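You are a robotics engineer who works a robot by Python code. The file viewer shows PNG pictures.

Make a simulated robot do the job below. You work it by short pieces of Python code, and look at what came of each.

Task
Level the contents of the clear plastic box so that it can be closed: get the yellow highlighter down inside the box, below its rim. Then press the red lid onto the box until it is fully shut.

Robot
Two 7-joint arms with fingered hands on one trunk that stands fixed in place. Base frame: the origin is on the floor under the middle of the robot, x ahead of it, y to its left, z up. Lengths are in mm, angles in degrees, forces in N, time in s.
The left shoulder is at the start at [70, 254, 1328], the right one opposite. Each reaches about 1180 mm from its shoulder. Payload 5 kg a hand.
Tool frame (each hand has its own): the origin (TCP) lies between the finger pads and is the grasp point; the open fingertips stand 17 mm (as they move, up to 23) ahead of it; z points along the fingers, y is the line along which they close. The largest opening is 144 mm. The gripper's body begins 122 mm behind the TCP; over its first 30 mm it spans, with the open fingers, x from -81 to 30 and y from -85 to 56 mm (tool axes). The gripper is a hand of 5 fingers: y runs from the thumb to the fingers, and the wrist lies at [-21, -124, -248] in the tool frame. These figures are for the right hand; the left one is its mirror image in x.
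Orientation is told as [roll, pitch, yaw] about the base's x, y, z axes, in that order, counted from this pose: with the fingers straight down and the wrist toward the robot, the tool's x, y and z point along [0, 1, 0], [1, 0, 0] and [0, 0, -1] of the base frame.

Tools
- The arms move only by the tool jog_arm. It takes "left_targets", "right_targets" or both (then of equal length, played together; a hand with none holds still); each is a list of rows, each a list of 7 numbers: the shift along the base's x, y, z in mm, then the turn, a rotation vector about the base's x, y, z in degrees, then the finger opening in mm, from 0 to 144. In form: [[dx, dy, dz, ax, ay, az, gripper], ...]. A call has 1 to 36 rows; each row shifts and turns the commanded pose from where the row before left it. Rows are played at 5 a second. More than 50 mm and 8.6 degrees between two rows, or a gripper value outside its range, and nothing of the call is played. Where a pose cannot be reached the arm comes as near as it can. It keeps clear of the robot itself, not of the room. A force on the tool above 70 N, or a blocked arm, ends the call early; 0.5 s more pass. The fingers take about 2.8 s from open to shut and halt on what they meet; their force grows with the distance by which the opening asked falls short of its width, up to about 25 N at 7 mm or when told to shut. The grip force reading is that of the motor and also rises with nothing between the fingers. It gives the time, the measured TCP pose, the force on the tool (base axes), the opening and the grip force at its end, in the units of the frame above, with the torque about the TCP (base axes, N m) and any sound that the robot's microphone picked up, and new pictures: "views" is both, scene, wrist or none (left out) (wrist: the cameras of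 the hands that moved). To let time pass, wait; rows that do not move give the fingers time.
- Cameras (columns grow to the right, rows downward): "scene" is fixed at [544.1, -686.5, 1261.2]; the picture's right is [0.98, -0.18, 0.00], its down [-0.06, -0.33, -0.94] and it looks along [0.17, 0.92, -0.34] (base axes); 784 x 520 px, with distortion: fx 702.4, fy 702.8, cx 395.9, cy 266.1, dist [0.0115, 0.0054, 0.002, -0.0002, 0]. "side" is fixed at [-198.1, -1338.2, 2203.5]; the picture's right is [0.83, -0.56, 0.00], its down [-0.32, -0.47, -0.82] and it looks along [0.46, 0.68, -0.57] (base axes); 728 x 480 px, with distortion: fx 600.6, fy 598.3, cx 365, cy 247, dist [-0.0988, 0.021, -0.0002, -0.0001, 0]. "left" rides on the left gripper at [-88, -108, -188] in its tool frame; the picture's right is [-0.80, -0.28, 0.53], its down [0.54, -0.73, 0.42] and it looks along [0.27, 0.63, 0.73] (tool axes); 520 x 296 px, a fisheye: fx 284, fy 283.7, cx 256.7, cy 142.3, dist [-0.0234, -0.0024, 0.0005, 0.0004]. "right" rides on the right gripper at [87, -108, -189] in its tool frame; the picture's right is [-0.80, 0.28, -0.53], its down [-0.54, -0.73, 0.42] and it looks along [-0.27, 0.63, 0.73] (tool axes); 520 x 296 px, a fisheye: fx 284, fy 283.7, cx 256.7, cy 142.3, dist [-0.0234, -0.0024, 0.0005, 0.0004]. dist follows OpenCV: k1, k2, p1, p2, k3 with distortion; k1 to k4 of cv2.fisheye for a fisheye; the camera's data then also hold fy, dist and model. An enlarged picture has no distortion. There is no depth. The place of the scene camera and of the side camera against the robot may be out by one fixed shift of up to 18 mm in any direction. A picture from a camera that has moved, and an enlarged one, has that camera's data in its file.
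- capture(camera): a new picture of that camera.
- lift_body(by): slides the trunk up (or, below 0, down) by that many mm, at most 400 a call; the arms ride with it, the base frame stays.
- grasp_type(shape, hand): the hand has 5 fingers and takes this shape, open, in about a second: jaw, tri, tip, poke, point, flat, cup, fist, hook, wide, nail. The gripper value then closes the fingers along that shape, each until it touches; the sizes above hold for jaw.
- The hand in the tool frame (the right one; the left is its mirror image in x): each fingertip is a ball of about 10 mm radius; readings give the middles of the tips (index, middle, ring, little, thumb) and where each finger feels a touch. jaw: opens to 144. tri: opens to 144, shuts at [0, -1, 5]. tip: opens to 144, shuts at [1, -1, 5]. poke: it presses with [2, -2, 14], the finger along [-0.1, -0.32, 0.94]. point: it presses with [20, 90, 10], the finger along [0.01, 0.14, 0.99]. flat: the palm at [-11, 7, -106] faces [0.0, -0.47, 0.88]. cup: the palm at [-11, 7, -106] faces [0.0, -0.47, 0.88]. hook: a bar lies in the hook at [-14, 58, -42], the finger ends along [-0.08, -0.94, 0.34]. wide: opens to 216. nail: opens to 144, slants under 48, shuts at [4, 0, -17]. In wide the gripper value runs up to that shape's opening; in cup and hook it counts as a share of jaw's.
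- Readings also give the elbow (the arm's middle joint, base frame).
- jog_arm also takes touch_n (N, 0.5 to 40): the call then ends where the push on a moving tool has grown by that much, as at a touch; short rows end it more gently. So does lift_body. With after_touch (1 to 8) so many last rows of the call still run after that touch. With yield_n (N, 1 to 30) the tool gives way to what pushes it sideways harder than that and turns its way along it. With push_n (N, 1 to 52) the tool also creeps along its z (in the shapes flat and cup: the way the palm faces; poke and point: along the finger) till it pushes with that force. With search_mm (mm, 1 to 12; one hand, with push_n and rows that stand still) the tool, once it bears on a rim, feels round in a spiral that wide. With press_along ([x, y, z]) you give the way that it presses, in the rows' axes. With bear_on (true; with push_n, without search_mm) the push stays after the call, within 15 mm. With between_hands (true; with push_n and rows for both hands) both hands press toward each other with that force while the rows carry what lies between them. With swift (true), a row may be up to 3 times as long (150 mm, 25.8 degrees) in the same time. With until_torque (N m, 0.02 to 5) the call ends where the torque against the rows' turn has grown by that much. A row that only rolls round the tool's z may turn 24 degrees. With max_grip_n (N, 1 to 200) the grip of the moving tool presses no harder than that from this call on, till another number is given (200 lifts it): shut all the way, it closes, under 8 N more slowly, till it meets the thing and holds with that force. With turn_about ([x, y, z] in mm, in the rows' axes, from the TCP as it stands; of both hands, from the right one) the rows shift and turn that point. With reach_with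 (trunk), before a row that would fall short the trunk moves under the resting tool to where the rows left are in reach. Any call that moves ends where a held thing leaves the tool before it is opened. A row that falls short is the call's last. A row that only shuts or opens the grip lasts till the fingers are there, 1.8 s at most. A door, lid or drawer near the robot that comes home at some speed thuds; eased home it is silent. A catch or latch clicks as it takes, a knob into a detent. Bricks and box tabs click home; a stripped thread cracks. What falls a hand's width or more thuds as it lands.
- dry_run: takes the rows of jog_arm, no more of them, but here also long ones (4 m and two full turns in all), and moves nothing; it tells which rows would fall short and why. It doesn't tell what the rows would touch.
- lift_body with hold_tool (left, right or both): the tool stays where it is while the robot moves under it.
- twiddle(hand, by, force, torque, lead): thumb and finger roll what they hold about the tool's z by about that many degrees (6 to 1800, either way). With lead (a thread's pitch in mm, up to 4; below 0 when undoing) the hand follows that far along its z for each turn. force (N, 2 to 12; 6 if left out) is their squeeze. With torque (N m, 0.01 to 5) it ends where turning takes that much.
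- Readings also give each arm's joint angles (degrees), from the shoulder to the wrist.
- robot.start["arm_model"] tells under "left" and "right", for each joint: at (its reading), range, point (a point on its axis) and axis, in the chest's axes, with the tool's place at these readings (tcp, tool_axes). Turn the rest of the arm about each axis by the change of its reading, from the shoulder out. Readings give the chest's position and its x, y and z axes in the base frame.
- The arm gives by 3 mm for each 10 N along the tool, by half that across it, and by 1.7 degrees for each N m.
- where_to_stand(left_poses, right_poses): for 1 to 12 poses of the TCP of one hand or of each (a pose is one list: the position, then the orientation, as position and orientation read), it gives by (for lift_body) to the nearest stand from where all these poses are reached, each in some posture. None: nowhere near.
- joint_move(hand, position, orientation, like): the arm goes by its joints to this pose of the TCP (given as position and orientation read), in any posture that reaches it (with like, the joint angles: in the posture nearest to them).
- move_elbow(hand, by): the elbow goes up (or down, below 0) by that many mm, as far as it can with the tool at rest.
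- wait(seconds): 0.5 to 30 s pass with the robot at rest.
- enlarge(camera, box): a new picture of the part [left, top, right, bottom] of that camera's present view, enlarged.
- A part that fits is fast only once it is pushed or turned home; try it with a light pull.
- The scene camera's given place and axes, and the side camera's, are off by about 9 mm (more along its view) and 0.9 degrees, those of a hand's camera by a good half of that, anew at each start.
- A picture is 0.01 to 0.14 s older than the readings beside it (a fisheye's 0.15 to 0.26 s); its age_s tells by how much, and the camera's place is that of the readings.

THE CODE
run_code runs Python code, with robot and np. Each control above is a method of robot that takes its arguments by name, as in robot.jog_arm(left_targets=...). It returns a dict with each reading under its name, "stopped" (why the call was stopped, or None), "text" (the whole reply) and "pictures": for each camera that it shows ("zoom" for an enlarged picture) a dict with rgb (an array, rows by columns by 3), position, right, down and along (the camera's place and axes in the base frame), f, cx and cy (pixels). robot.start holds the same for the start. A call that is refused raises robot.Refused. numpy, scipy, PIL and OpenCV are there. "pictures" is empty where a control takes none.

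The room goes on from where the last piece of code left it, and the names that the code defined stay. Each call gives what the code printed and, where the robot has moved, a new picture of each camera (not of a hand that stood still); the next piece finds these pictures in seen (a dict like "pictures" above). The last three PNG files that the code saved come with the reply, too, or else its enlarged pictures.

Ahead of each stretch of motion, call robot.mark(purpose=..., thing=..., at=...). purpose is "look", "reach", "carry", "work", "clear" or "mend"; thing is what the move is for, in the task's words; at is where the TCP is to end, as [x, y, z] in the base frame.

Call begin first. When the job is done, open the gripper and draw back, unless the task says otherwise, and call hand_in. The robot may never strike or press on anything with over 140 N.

Request:
begin()

```text
The code runs in /workdir/runs/start0.
time_s: 0.0
left_position: [812.7, 303.6, 1120.0]
left_orientation: [0.0, 0.1, 0.0]
left_wrist_force: [-0.6, -0.5, -0.5]
left_moment: [-0.02, 0.01, -0.01]
left_grip_width: 143.3
left_gripper_force: 0.0
left_shape: jaw
left_fingertips: [[-9.0, 80.8, 5.2], [15.6, 81.6, 6.3], [39.8, 83.0, 0.1], [60.5, 80.3, -25.1], [0.2, -82.9, 3.0]]
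left_joint angles: [46.7, 25.5, -14.1, 103.1, 27.9, -104.8, 18.8]
left_elbow: [404.7, 447.6, 1059.7]
right_position: [795.2, -252.6, 1117.8]
right_orientation: [0.1, 0.1, 0.0]
right_wrist_force: [-0.6, -0.5, 0.1]
right_moment: [0.0, -0.03, -0.02]
right_grip_width: 143.6
right_gripper_force: 0.1
right_shape: jaw
right_fingertips: [[8.7, 80.9, 4.6], [-15.9, 81.8, 6.1], [-39.5, 83.1, -0.6], [-61.0, 79.8, -26.1], [-0.6, -83.3, 2.8]]
right_joint angles: [73.9, 49.4, -63.4, 106.8, -125.7, 83.4, -128.6]
right_elbow: [390.2, -587.8, 1252.6]
trunk travel left (down, up): [-425.0, 515.0]
chest position: [8.0, -0.2, 1327.1]
chest axes: [[1.0, -0.0002, -0.0062], [0.0002, 1.0, 0.0003], [0.0062, -0.0003, 1.0]]
at 0 s; pictures: scene, right, left, side
```

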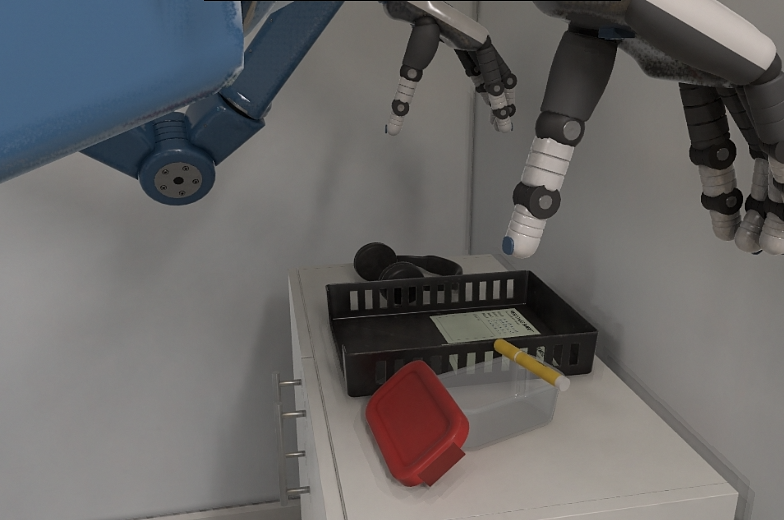

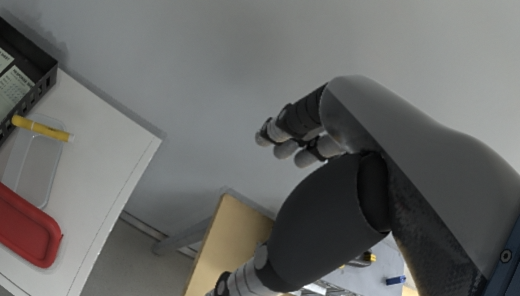

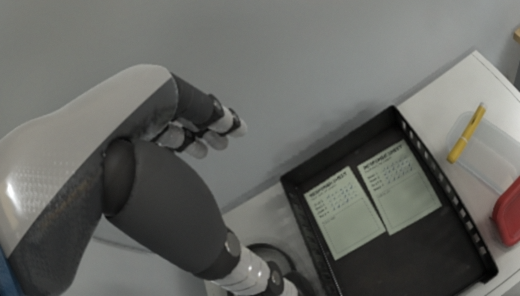

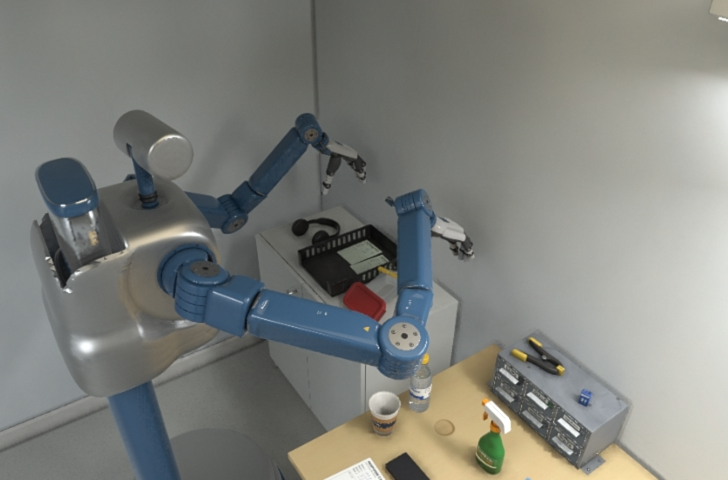

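```python
from PIL import Image
import cv2, json
print(robot.start.keys())
for k,v in robot.start['pictures'].items():
    print(k, {a:(b if a!='rgb' else b.shape) for a,b in v.items()})
Z={}
Z['s1']=robot.enlarge(camera='scene', box=[350,320,590,500])['pictures']['zoom']
Z['r1']=robot.enlarge(camera='right', box=[0,90,130,280])['pictures']['zoom']
Z['l1']=robot.enlarge(camera='left', box=[410,80,520,260])['pictures']['zoom']
for k,v in Z.items():
    print(k, {a:(b if a!='rgb' else b.shape) for a,b in v.items()})
    Image.fromarray(v['rgb']).save(k+'.png')
```

```text
dict_keys(['stopped', 'text', 'time_s', 'left_position', 'left_orientation', 'left_wrist_force', 'left_moment', 'left_grip_width', 'left_gripper_force', 'left_shape', 'left_fingertips', 'left_joint angles', 'left_elbow', 'right_position', 'right_orientation', 'right_wrist_force', 'right_moment', 'right_grip_width', 'right_gripper_force', 'right_shape', 'right_fingertips', 'right_joint angles', 'right_elbow', 'trunk travel left (down, up)', 'chest position', 'chest axes', 'pictures', 'arm_model'])
scene {'position': array([ 544.1, -686.5, 1261.2]), 'right': array([ 0.9829, -0.184 ,  0.    ]), 'down': array([-0.0624, -0.333 , -0.9409]), 'along': array([ 0.1732,  0.9248, -0.3388]), 'f': 702.4, 'cx': 395.9, 'cy': 266.1, 'fy': 702.8, 'dist': array([ 0.0115,  0.0054,  0.002 , -0.0002,  0.    ]), 'model': 'radial', 'age_s': 0.048, 'rgb': (520, 784, 3)}
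right {'position': array([ 686.4, -165.3, 1305.9]), 'right': array([ 0.2848, -0.7965,  0.5333]), 'down': array([-0.7271, -0.5421, -0.4214]), 'along': array([ 0.6248, -0.2677, -0.7335]), 'f': 284.0, 'cx': 256.7, 'cy': 142.3, 'fy': 283.7, 'dist': array([-0.0234, -0.0024,  0.0005,  0.0004]), 'model': 'fisheye', 'age_s': 0.24, 'rgb': (296, 520, 3)}
left {'position': array([ 704.2,  216.4, 1308.2]), 'right': array([-0.2827, -0.7972, -0.5334]), 'down': array([-0.7269,  0.5408, -0.4231]), 'along': array([ 0.6258,  0.2681, -0.7324]), 'f': 284.0, 'cx': 256.7, 'cy': 142.3, 'fy': 283.7, 'dist': array([-0.0234, -0.0024,  0.0005,  0.0004]), 'model': 'fisheye', 'age_s': 0.224, 'rgb': (296, 520, 3)}
side {'position': array([ -198.1, -1338.2,  2203.5]), 'right': array([ 0.8262, -0.5634,  0.    ]), 'down': array([-0.3195, -0.4685, -0.8237]), 'along': array([ 0.4641,  0.6805, -0.567 ]), 'f': 600.6, 'cx': 365.0, 'cy': 247.0, 'fy': 598.3, 'dist': array([-0.0988,  0.021 , -0.0002, -0.0001,  0.    ]), 'model': 'radial', 'age_s': 0.05, 'rgb': (480, 728, 3)}
s1 {'position': array([ 544.1, -686.5, 1261.2]), 'right': array([ 0.9829, -0.184 ,  0.    ]), 'down': array([-0.0624, -0.333 , -0.9409]), 'along': array([ 0.1732,  0.9248, -0.3388]), 'f': 2039.1, 'cx': 177.0, 'cy': -155.9, 'age_s': 0.048, 'rgb': (521, 784, 3)}
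r1 {'position': array([ 686.4, -165.3, 1305.9]), 'right': array([ 0.2848, -0.7965,  0.5333]), 'down': array([-0.7271, -0.5421, -0.4214]), 'along': array([ 0.6248, -0.2677, -0.7335]), 'f': 468.3, 'cx': 737.4, 'cy': 128.8, 'age_s': 0.24, 'rgb': (520, 520, 3)}
l1 {'position': array([ 704.2,  216.4, 1308.2]), 'right': array([-0.2827, -0.7972, -0.5334]), 'down': array([-0.7269,  0.5408, -0.4231]), 'along': array([ 0.6258,  0.2681, -0.7324]), 'f': 498.4, 'cx': -282.7, 'cy': 169.6, 'age_s': 0.224, 'rgb': (520, 520, 3)}
at 0 s; pictures: s1.png, r1.png, l1.png
```

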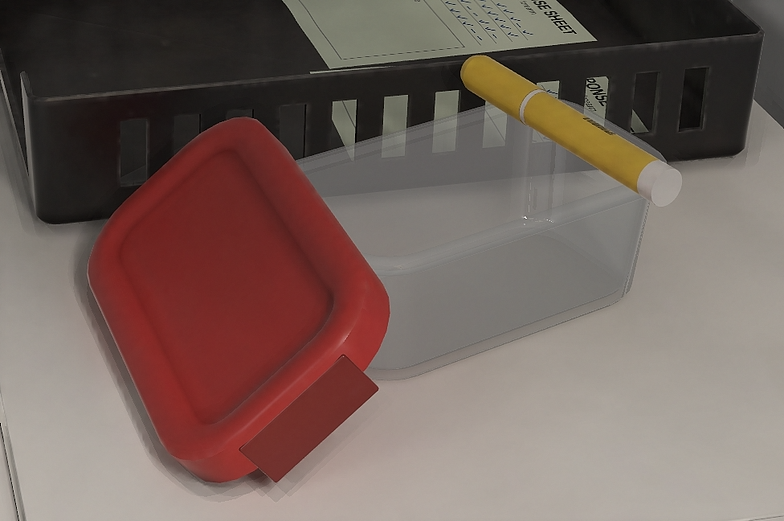

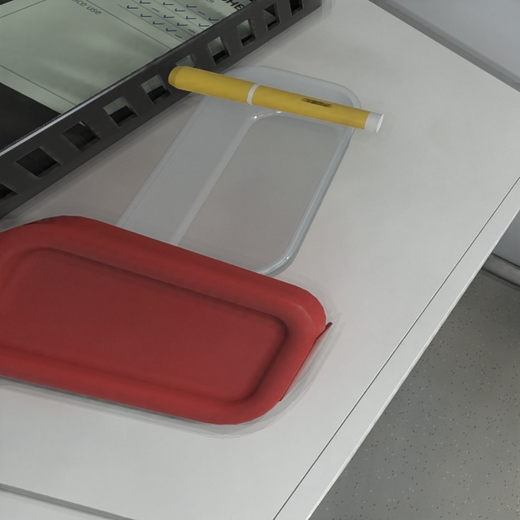

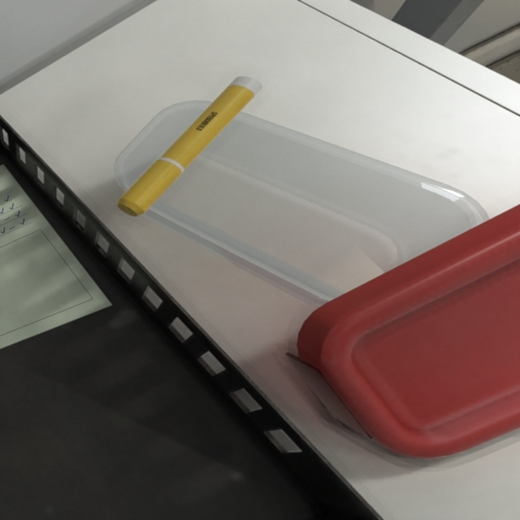

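```python
Z['s2']=robot.enlarge(camera='scene', box=[450,325,580,455])['pictures']['zoom']
Z['s3']=robot.enlarge(camera='scene', box=[355,355,490,495])['pictures']['zoom']
Z['d1']=robot.enlarge(camera='side', box=[320,240,440,340])['pictures']['zoom']
for k in ['s2','s3','d1']:
    v=Z[k]
    print(k, {a:(b if a!='rgb' else b.shape) for a,b in v.items()})
    Image.fromarray(v['rgb']).resize((v['rgb'].shape[1]*2,v['rgb'].shape[0]*2),Image.LANCZOS).save(k+'.png')
print(robot.start['arm_model'])
```

```text
s2 {'position': array([ 544.1, -686.5, 1261.2]), 'right': array([ 0.9829, -0.184 ,  0.    ]), 'down': array([-0.0624, -0.333 , -0.9409]), 'along': array([ 0.1732,  0.9248, -0.3388]), 'f': 2819.9, 'cx': -85.6, 'cy': -235.6, 'age_s': 0.048, 'rgb': (521, 784, 3)}
s3 {'position': array([ 544.1, -686.5, 1261.2]), 'right': array([ 0.9829, -0.184 ,  0.    ]), 'down': array([-0.0624, -0.333 , -0.9409]), 'along': array([ 0.1732,  0.9248, -0.3388]), 'f': 2623.9, 'cx': 292.6, 'cy': -331.5, 'age_s': 0.048, 'rgb': (521, 784, 3)}
d1 {'position': array([ -198.1, -1338.2,  2203.5]), 'right': array([ 0.8262, -0.5634,  0.    ]), 'down': array([-0.3195, -0.4685, -0.8237]), 'along': array([ 0.4641,  0.6805, -0.567 ]), 'f': 2855.6, 'cx': 292.2, 'cy': 33.2, 'age_s': 0.05, 'rgb': (479, 728, 3)}
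{'left': {'at': [46.72, 25.5, -14.15, 103.06, 27.85, -104.78, 18.83], 'range': [[-66.0, 170.0], [-23.0, 147.0], [-147.0, 147.0], [2.0, 144.0], [-164.0, 164.0], [-115.0, 115.0], [-172.0, 172.0]], 'point': [[61.8, 172.1, 0.8], [61.8, 254.1, 0.8], [154.6, 314.5, -85.5], [397.0, 447.8, -264.5], [504.2, 417.6, -175.3], [671.3, 326.0, 48.2], [704.9, 326.0, 4.6]], 'axis': [[0.0, -1.0, 0.0003], [0.681, 0.0002, 0.7323], [-0.6609, -0.4304, 0.6148], [0.1393, -0.8753, -0.4631], [-0.569, 0.312, -0.7608], [-0.2555, -0.9465, -0.197], [-0.6106, 0.0, 0.7919]], 'slides': [False, False, False, False, False, False, False], 'tcp': [798.4, 304.7, -198.6], 'tool_axes': [[-0.0001, 1.0, -0.0001], [0.9999, 0.0001, 0.011], [0.011, -0.0001, -0.9999]]}, 'right': {'at': [73.93, 49.45, -63.37, 106.79, -125.69, 83.42, -128.62], 'range': [[-66.0, 170.0], [-23.0, 147.0], [-147.0, 147.0], [2.0, 144.0], [-164.0, 164.0], [-115.0, 115.0], [-172.0, 172.0]], 'point': [[61.8, -171.3, 0.9], [61.8, -253.4, 0.9], [149.6, -360.0, -23.8], [381.9, -588.5, -72.7], [488.5, -500.9, -36.3], [653.4, -273.0, 48.2], [687.0, -273.0, 4.6]], 'axis': [[0.0, -1.0, 0.0003], [-0.2708, -0.0003, -0.9626], [0.6259, -0.7599, -0.1758], [-0.0858, -0.2912, 0.9528], [0.5614, 0.7759, 0.2877], [-0.6185, 0.6244, -0.4771], [0.6105, -0.0004, -0.792]], 'slides': [False, False, False, False, False, False, False], 'tcp': [780.4, -251.8, -198.7], 'tool_axes': [[0.0005, 1.0, -0.0002], [0.9999, -0.0005, 0.011], [0.011, -0.0002, -0.9999]]}}
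at 0 s; pictures: s2.png, s3.png, d1.png
```

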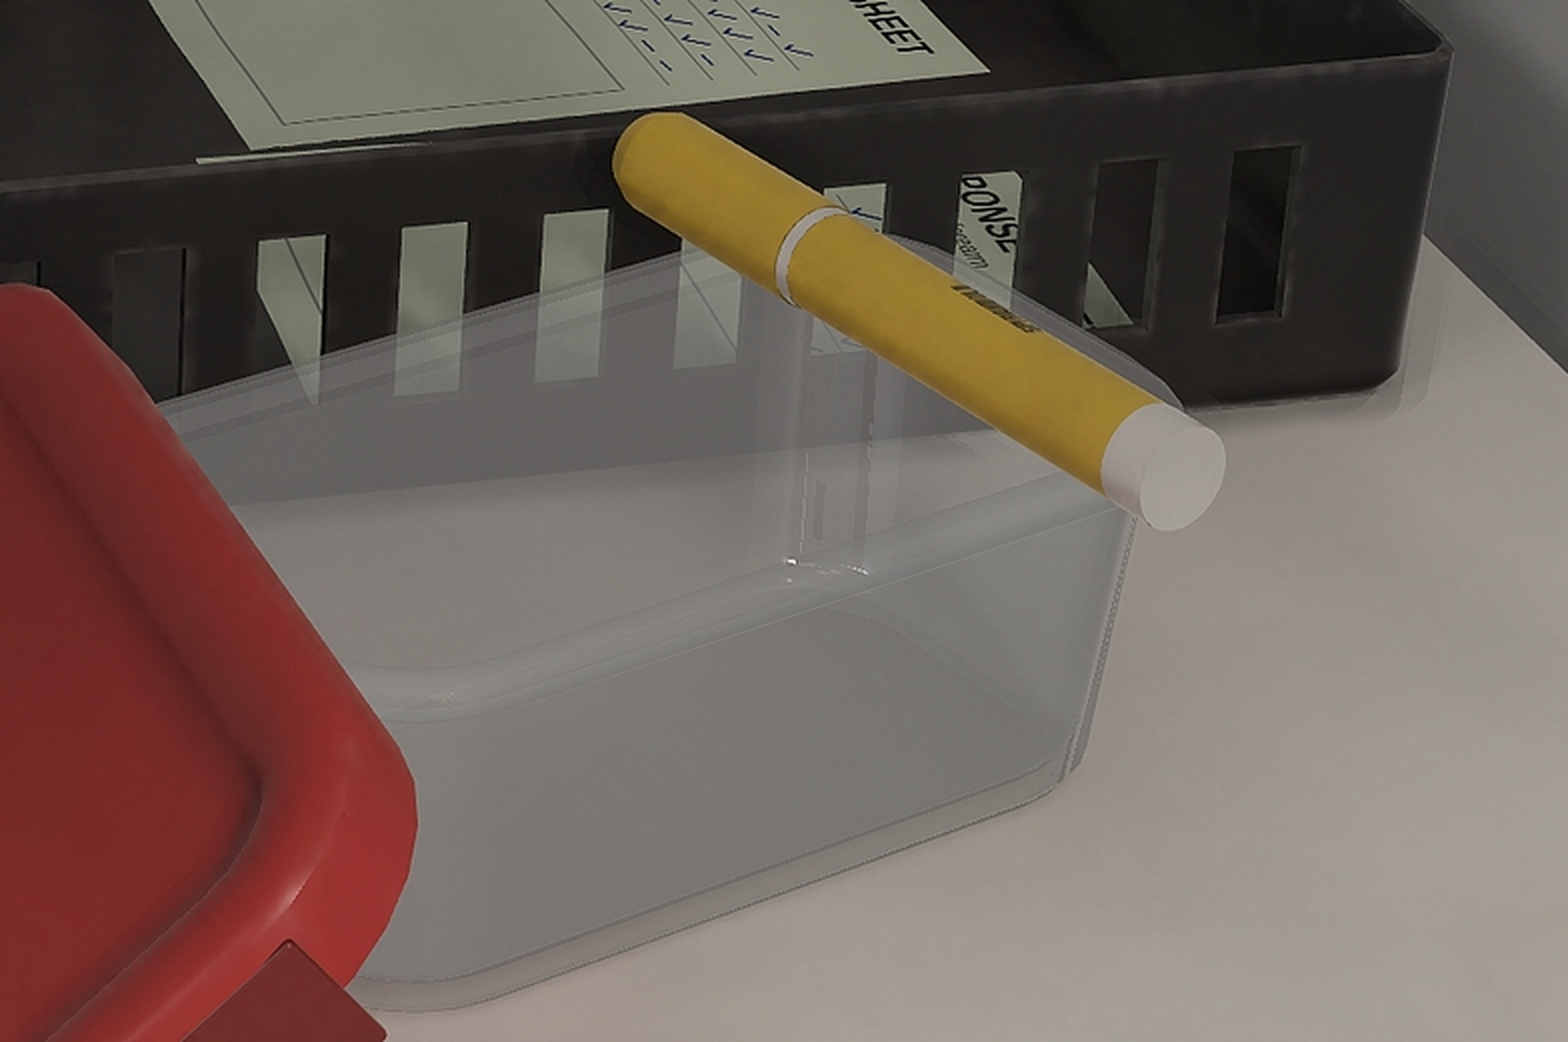

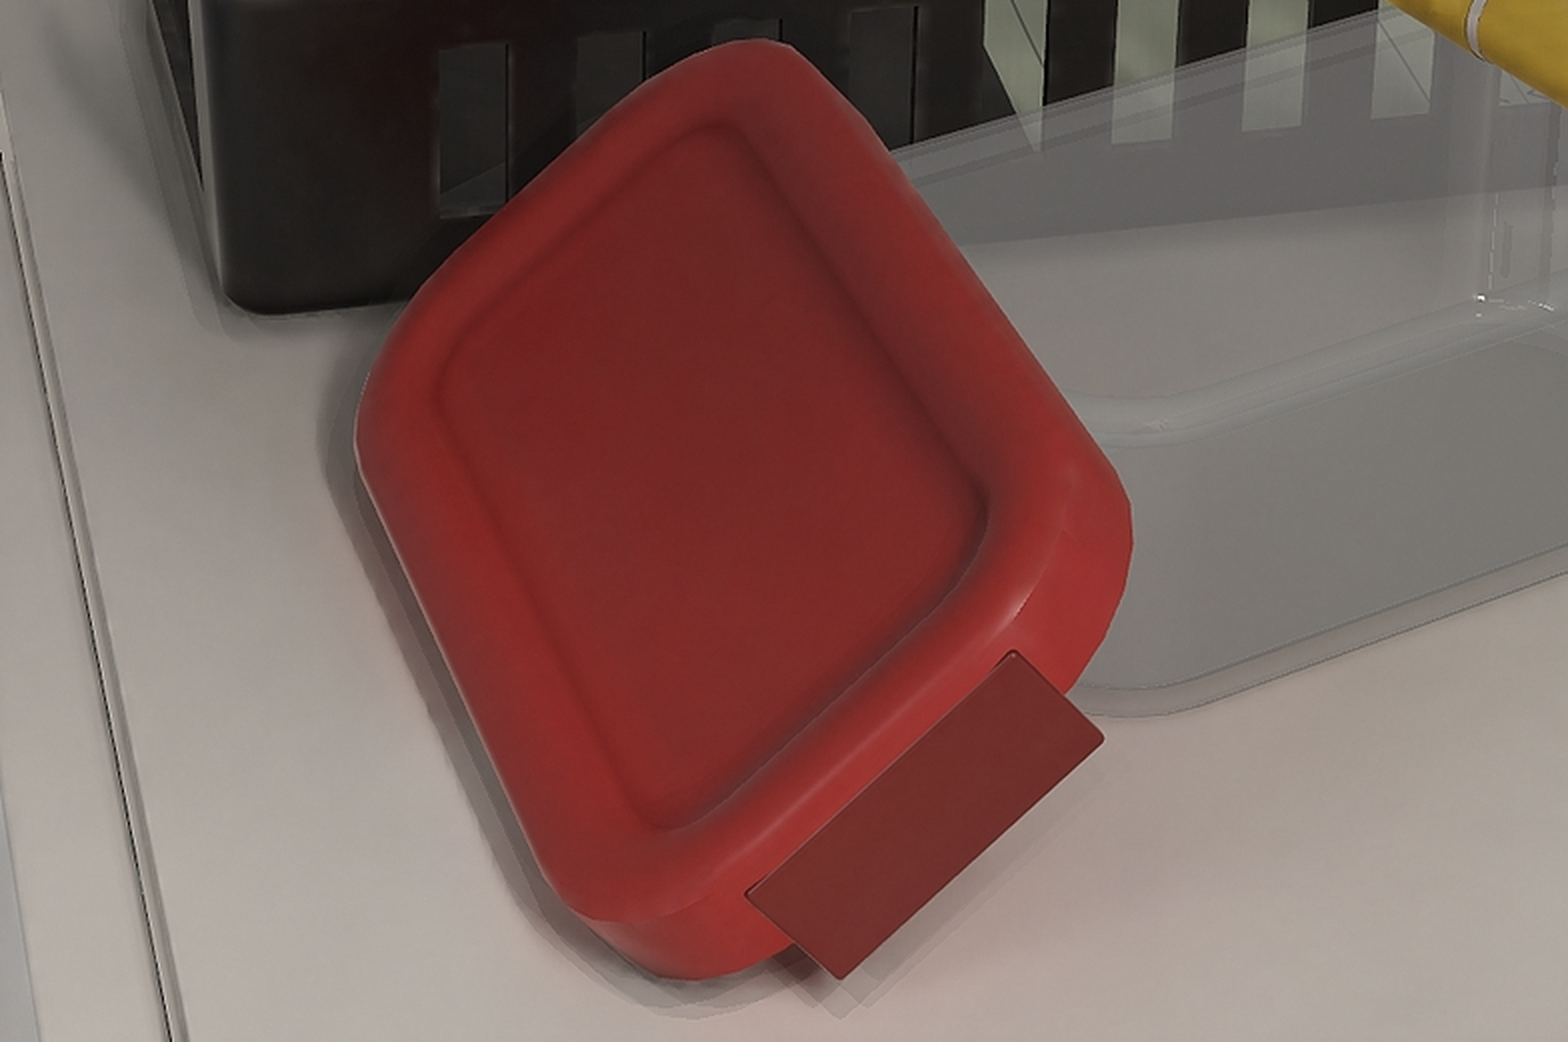

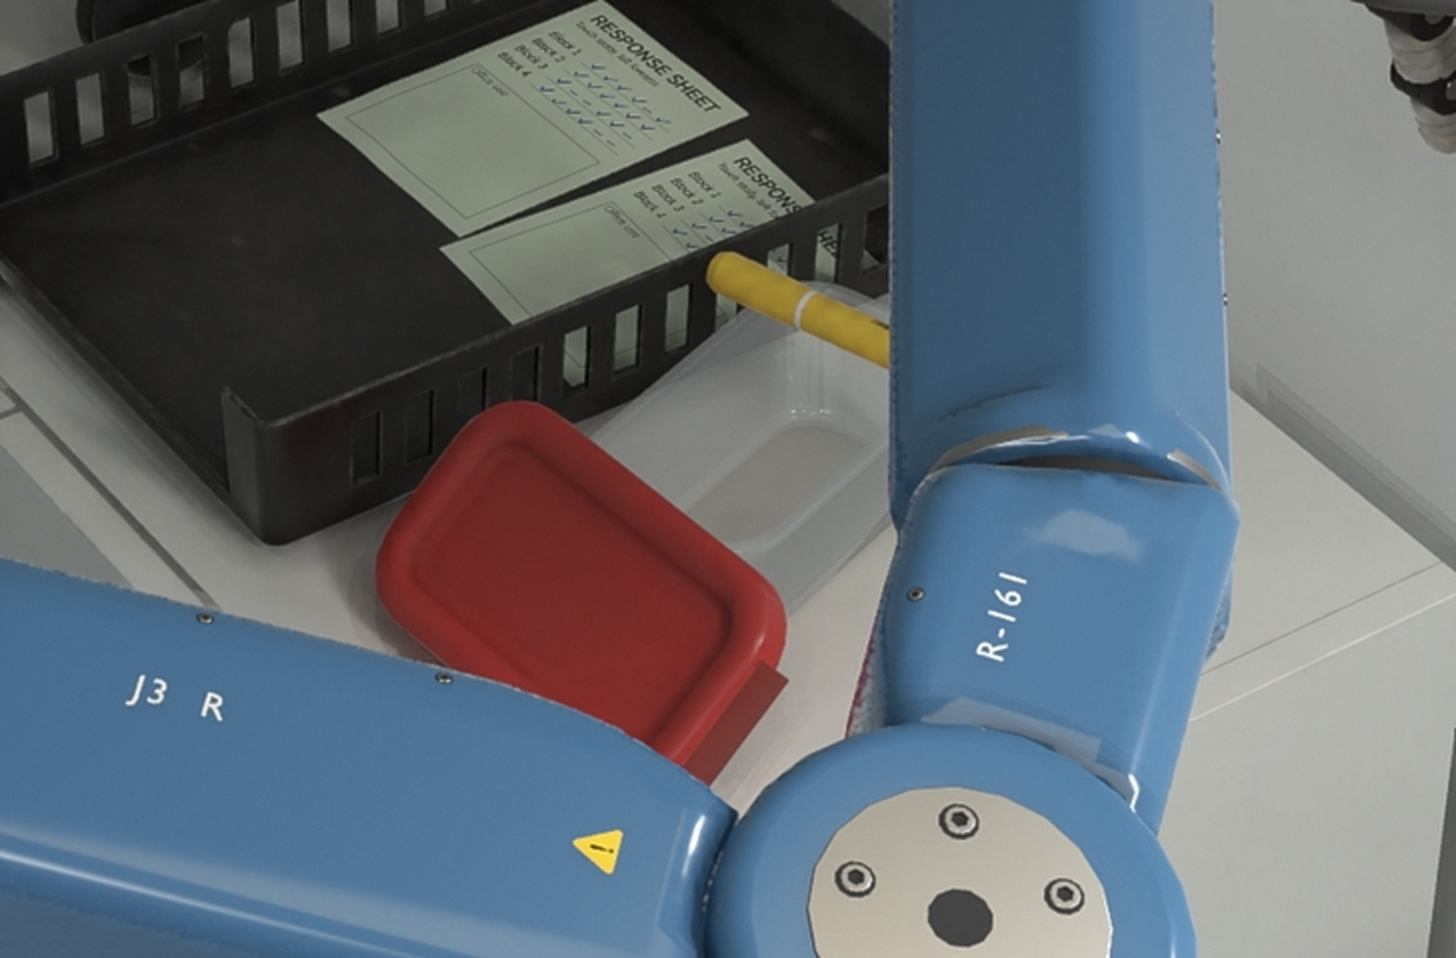

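```python
np.set_printoptions(precision=1, suppress=True)
def ray(c,u,v):
    fy=c.get('fy',c['f'])
    x=(u-c['cx'])/c['f']; y=(v-c['cy'])/fy
    if 'dist' in c and c.get('model') in('fisheye','radial'):
        K=np.array([[c['f'],0,c['cx']],[0,fy,c['cy']],[0,0,1.]])
        p=np.array([[[u,v]]],float)
        if c['model']=='fisheye': q=cv2.fisheye.undistortPoints(p,K,np.array(c['dist'],float))
        else: q=cv2.undistortPoints(p,K,np.array(c['dist'],float))
        x,y=q[0,0]
    d=x*c['right']+y*c['down']+c['along']
    return np.array(c['position'],float), d/np.linalg.norm(d)
def proj(c,P):
    P=np.atleast_2d(P)-c['position']
    X=np.stack([P@c['right'],P@c['down'],P@c['along']],1)
    fy=c.get('fy',c['f'])
    if 'dist' in c and c.get('model') in('fisheye','radial'):
        K=np.array([[c['f'],0,c['cx']],[0,fy,c['cy']],[0,0,1.]])
        if c['model']=='fisheye': q,_=cv2.fisheye.projectPoints(X[None].astype(float),np.zeros(3),np.zeros(3),K,np.array(c['dist'],float))
        else: q,_=cv2.projectPoints(X.astype(float),np.zeros(3),np.zeros(3),K,np.array(c['dist'],float))
        return q.reshape(-1,2)
    return np.stack([c['f']*X[:,0]/X[:,2]+c['cx'],fy*X[:,1]/X[:,2]+c['cy']],1)
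def tri(obs):
    A=np.zeros((3,3));b=np.zeros(3);rs=[]
    for c,u,v in obs:
        o,d=ray(c,u,v);M=np.eye(3)-np.outer(d,d);A+=M;b+=M@o;rs.append((o,M))
    P=np.linalg.solve(A,b)
    return P,[round(float(np.linalg.norm(M@(P-o))),1) for o,M in rs]
def onz(c,u,v,z):
    o,d=ray(c,u,v);return o+d*(z-o[2])/d[2]
s1,r1,l1,d1,s2,s3=[Z[k] for k in['s1','r1','l1','d1','s2','s3']]
for n,ob in {'white':[(s1,667,186),(r1,380,123),(l1,249,83)],'yel':[(s1,474,70),(r1,171,76),(l1,129,207),(d1,359,134)],'ring':[(s1,531,104),(r1,252,94),(l1,172,163),(d1,401.5,154.5)]}.items():
    print(n,tri(ob), 'hands only',tri(ob[1:3]))
P=robot.start['pictures']
print('cab corner',tri([(P['scene'],738,492),(P['right'],161,139),(P['left'],475,51)]), tri([(P['right'],161,139),(P['left'],475,51)]))
print('tab', tri([(s3,1103/2,738/2),(r1,331,323),(d1,788/2,680/2)]))
```

```text
white (array([859.7, -28.3, 863.4]), [3.1, 10.3, 7.3]) hands only (array([859. , -28.4, 860.8]), [8.8, 8.8])
yel (array([822.4,  86.7, 876.4]), [11.8, 19.0, 5.1, 24.7]) hands only (array([817.8,  88. , 863.4]), [10.6, 10.6])
ring (array([835. ,  46.7, 877.5]), [10.9, 17.6, 5.2, 23.3]) hands only (array([831.9,  46.8, 864. ]), [10.0, 10.0])
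cab corner (array([ 997.7, -155.3,  794.3]), [4.7, 11.5, 6.9]) (array([ 995.8, -154.7,  793.1]), [9.2, 9.2])
tab (array([ 722.2, -104.9,  860.6]), [15.4, 11.8, 17.8])
at 0 s; pictures: none, as the robot has not moved
```

```python
from scipy.spatial.transform import Rotation as Rot
R0=np.array([[0,1,0],[1,0,0],[0,0,-1.]]).T
def Rof(o): return Rot.from_euler('xyz',o,degrees=True).as_matrix()@R0
def tips(r,h):
    return np.array(r[h+'_position'])+np.array(r[h+'_fingertips'])@Rof(r[h+'_orientation']).T
from PIL import ImageDraw
def show(c,name,pts=None,lines=None,sc=2):
    im=Image.fromarray(c['rgb']); im=im.resize((im.width*sc,im.height*sc),Image.LANCZOS); d=ImageDraw.Draw(im)
    if pts is not None:
        for i,(u,v) in enumerate(proj(c,np.array(pts,float))):
            u=(u+.5)*sc-.5;v=(v+.5)*sc-.5
            d.line([u-5,v,u+5,v],fill=(0,255,0));d.line([u,v-5,u,v+5],fill=(0,255,0));d.text((u+4,v+4),str(i),fill=(0,255,255))
    if lines is not None:
        for j,L in enumerate(lines):
            q=(proj(c,np.array(L,float))+.5)*sc-.5
            d.line([tuple(x) for x in q],fill=[(0,255,0),(0,255,255),(255,0,255),(255,255,0)][j%4])
    im.save(name+'.png')
st=robot.start
T=np.vstack([tips(st,'right'),tips(st,'left')])
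print(T)
Z['s4']=robot.enlarge(camera='scene', box=[370,0,784,275])['pictures']['zoom']
Z['d2']=robot.enlarge(camera='side', box=[290,130,490,280])['pictures']['zoom']
show(Z['s4'],'a',T);show(Z['d2'],'b',T);show(P['right'],'c',T[:5],sc=3)
```

```text
[[ 876.1 -243.9 1113.1]
 [ 877.  -268.5 1111.5]
 [ 878.3 -292.1 1118.2]
 [ 875.  -313.6 1143.7]
 [ 711.9 -253.2 1115.1]
 [ 893.5  294.6 1114.7]
 [ 894.3  319.2 1113.6]
 [ 895.7  343.4 1119.8]
 [ 893.   364.1 1145. ]
 [ 729.8  303.8 1117.1]]
at 0 s; pictures: a.png, b.png, c.png
```

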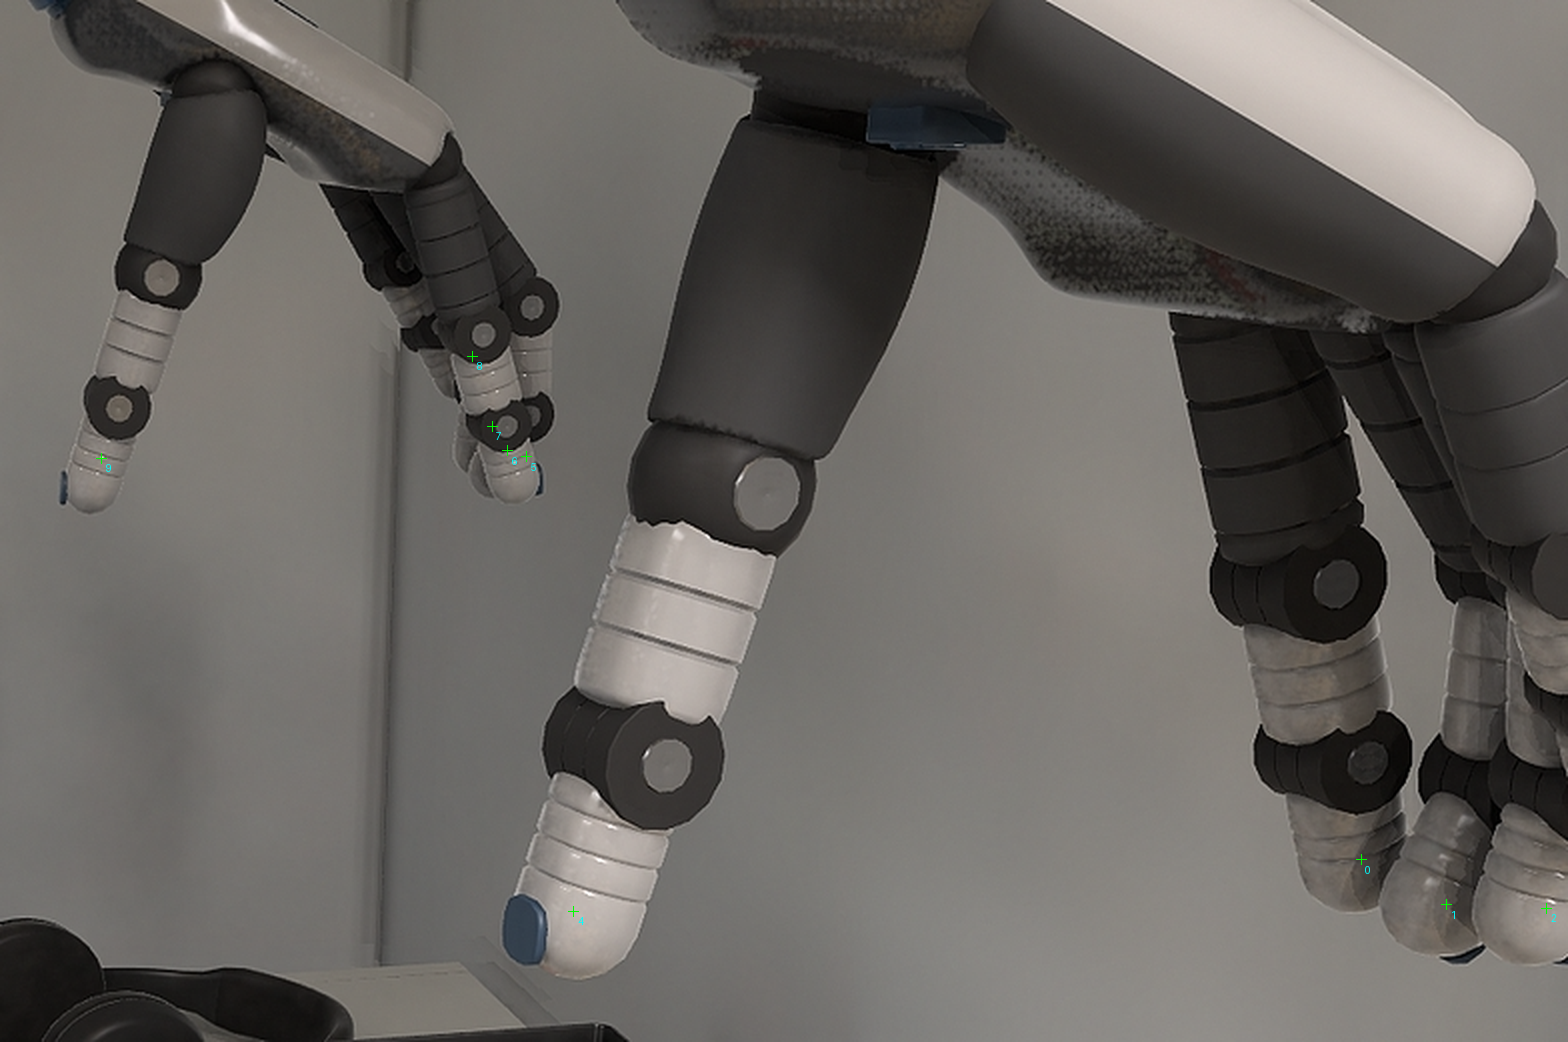

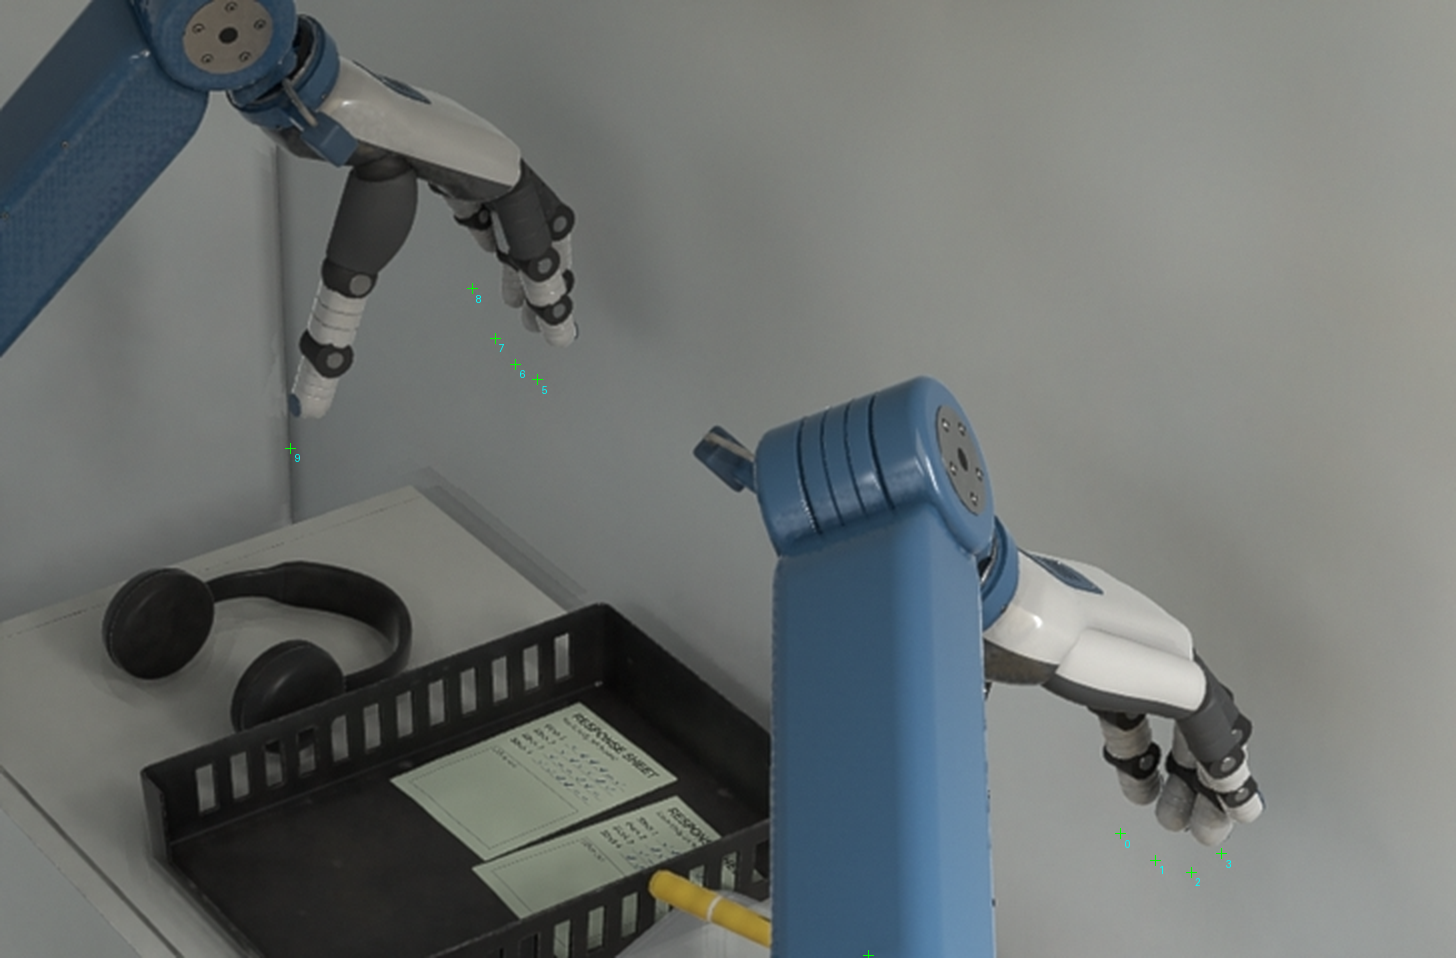

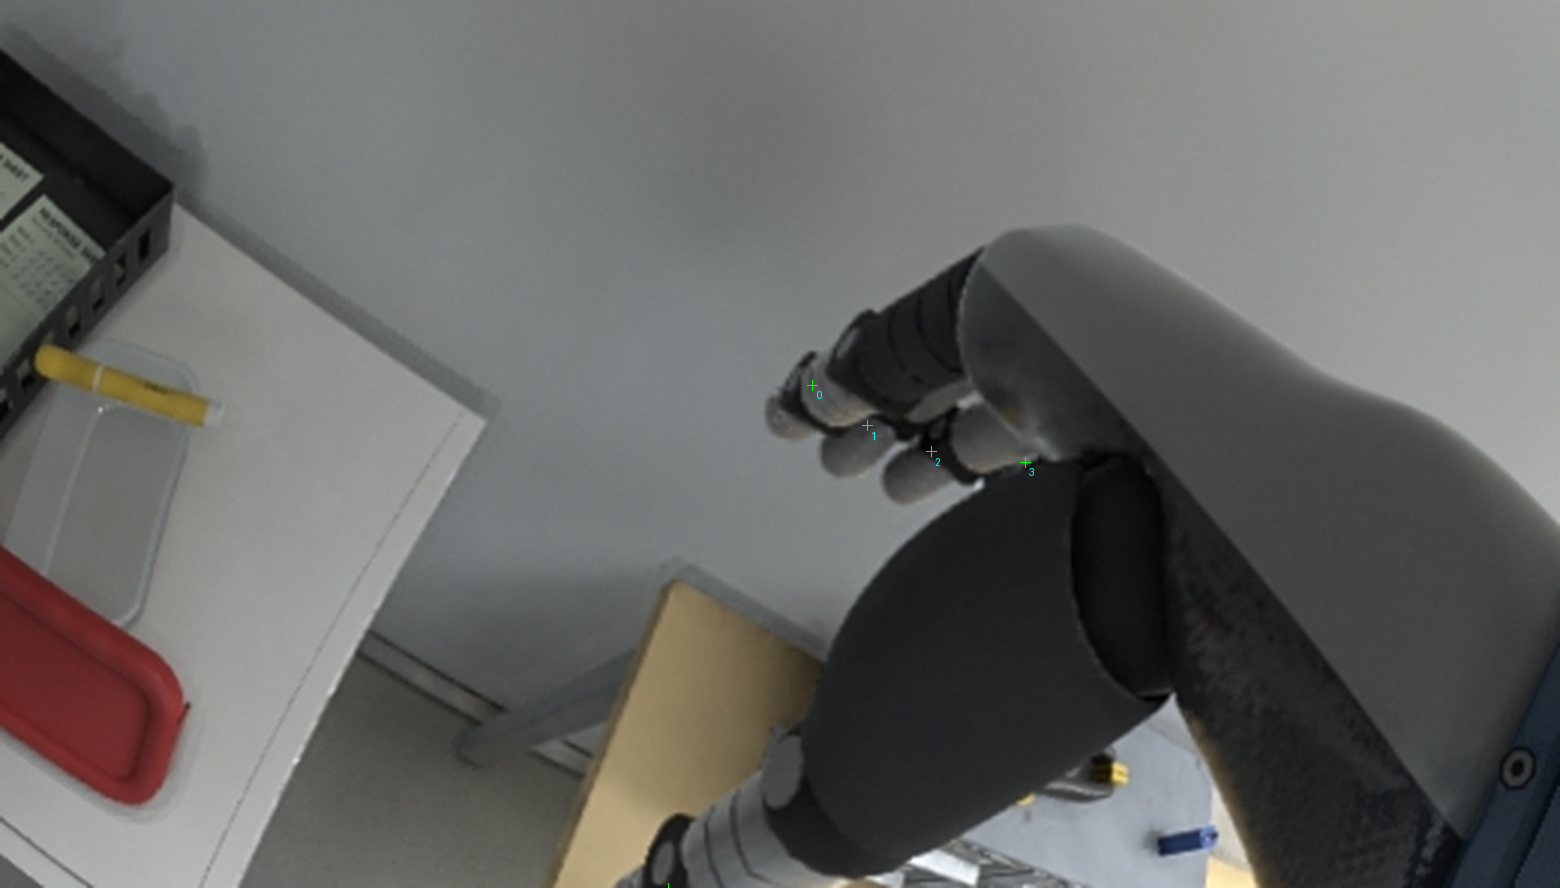

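```python
Z['r2']=robot.enlarge(camera='right', box=[240,100,350,190])['pictures']['zoom']
Z['l2']=robot.enlarge(camera='left', box=[150,90,260,180])['pictures']['zoom']
show(Z['r2'],'a',T[:5]);show(Z['l2'],'b',T[5:]);show(P['left'],'c',T[5:],sc=3)
```

```text
at 0 s; pictures: a.png, b.png, c.png
```

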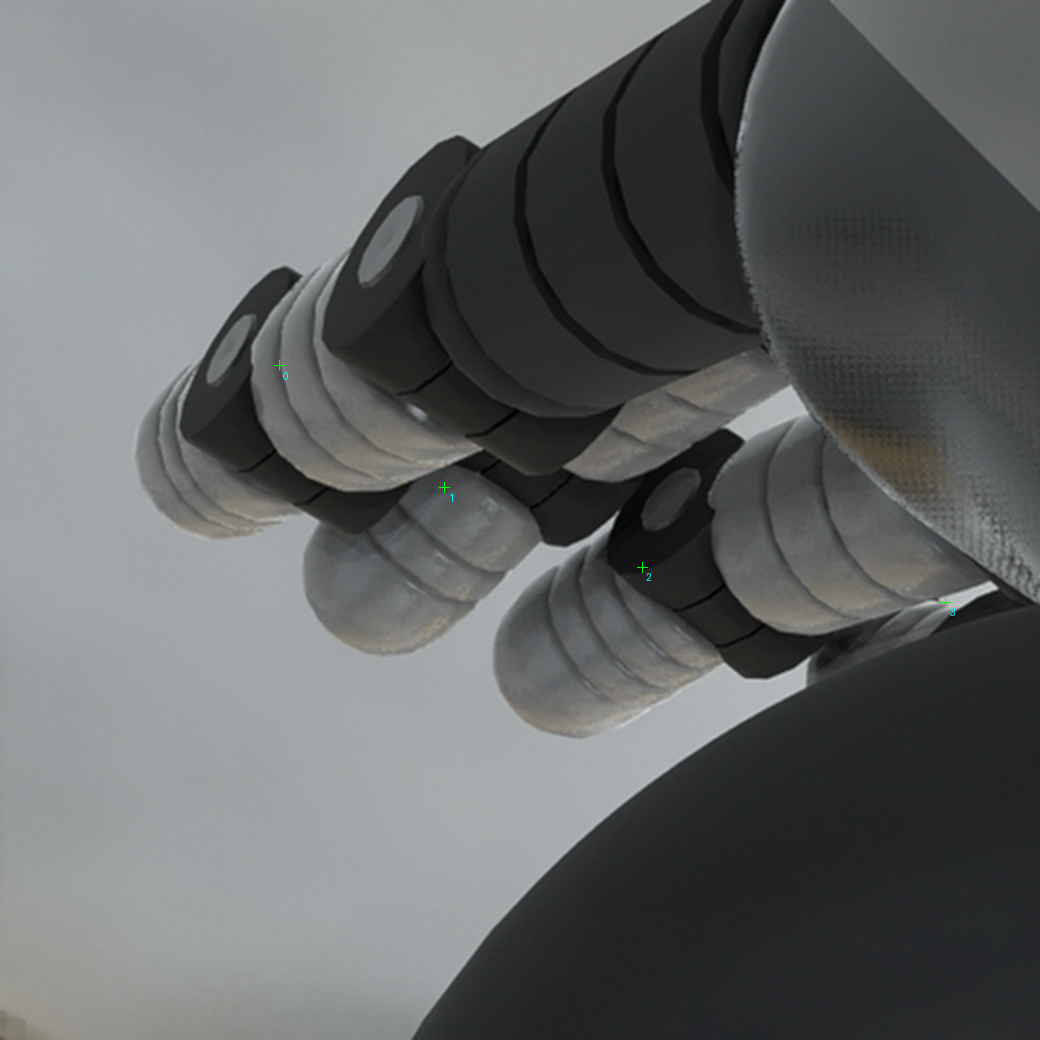

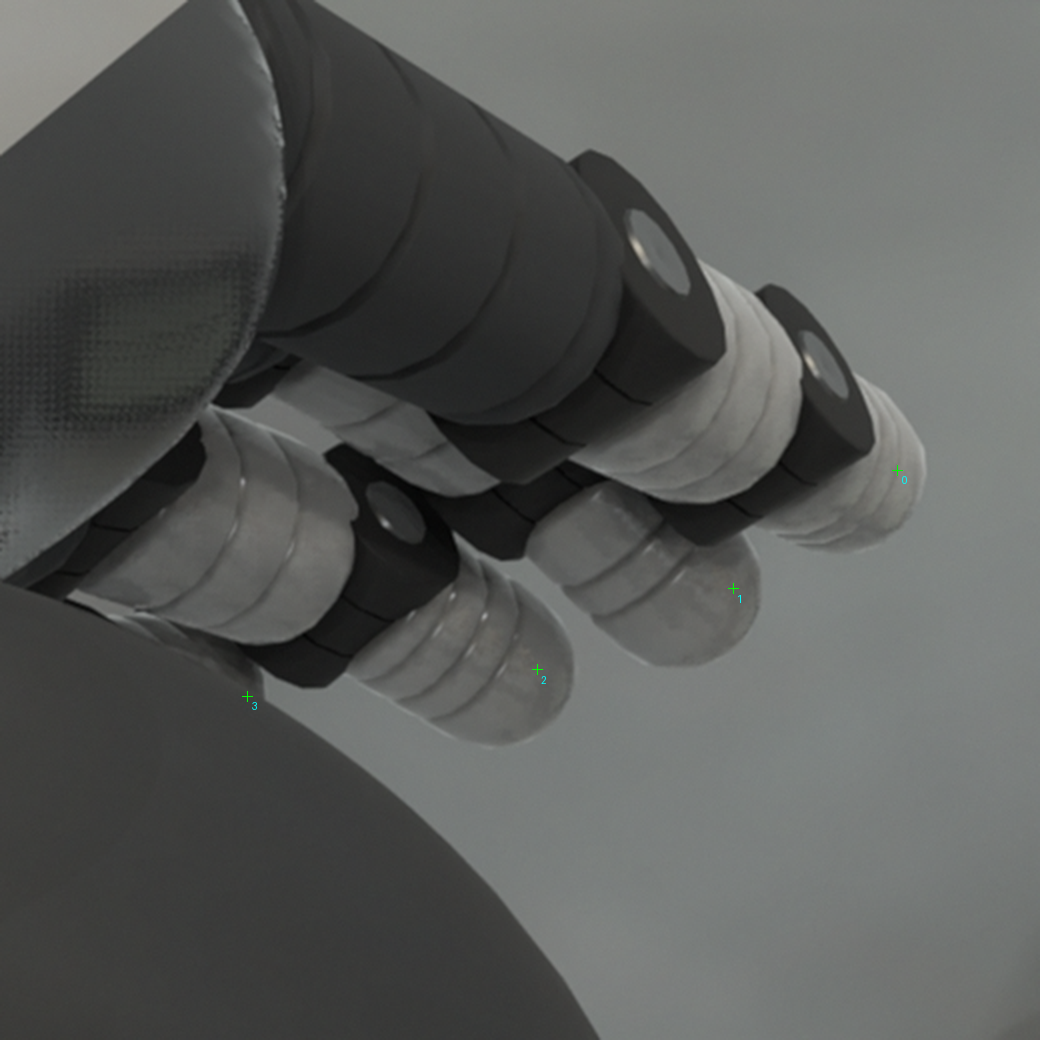

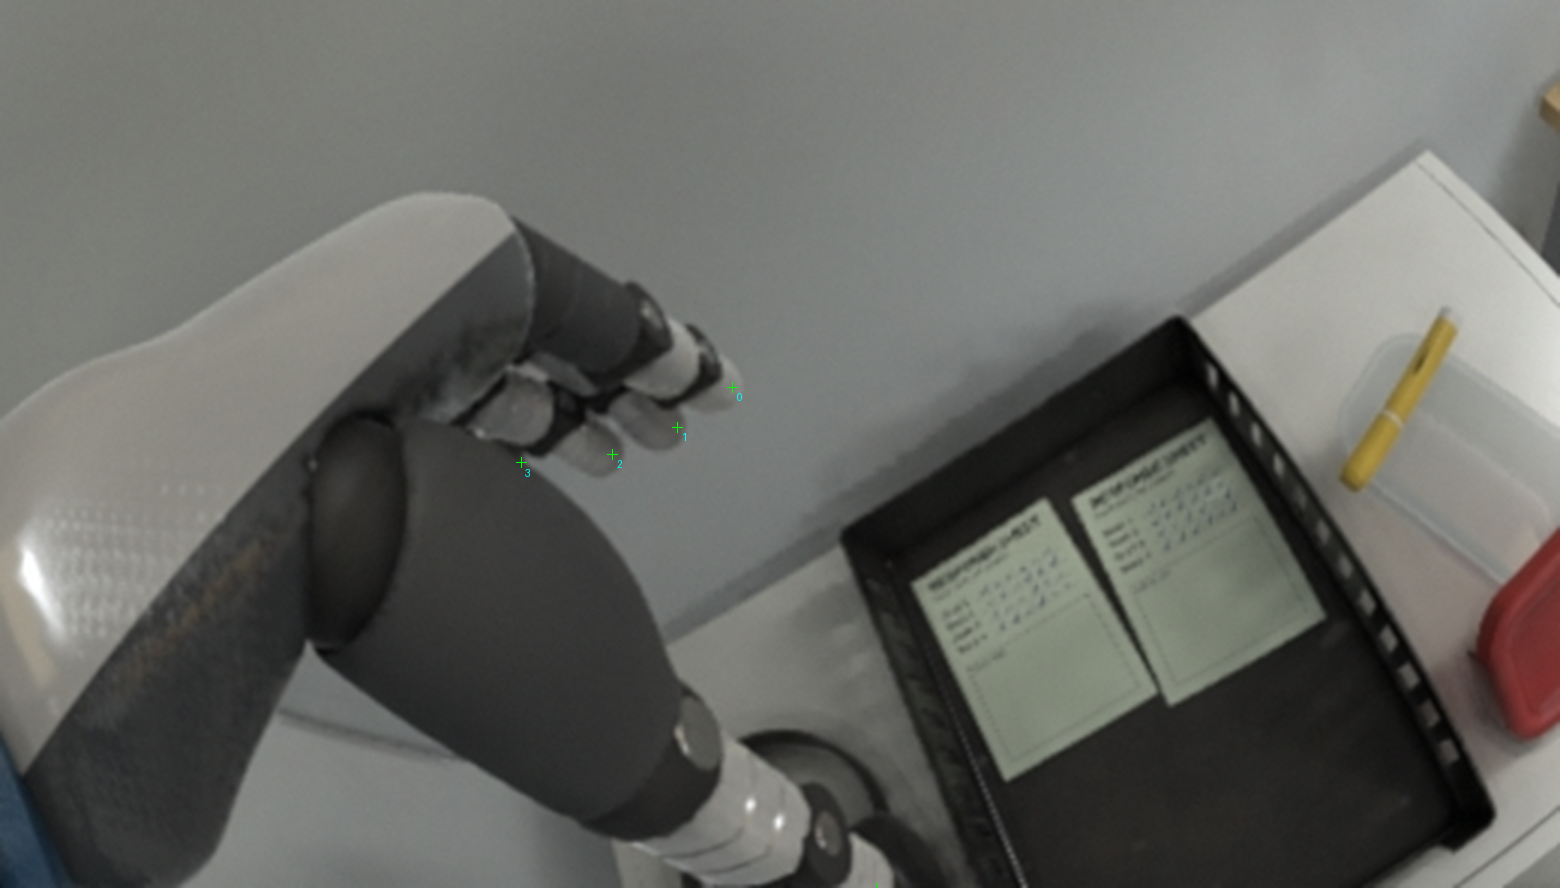

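```python
Z['s5']=robot.enlarge(camera='scene', box=[280,240,620,420])['pictures']['zoom']
Z['r3']=robot.enlarge(camera='right', box=[0,10,170,160])['pictures']['zoom']
Z['l3']=robot.enlarge(camera='left', box=[290,40,520,296])['pictures']['zoom']
show(Z['s5'],'a');show(Z['r3'],'b');show(Z['l3'],'c')
```

```text
at 0 s; pictures: a.png, b.png, c.png
```

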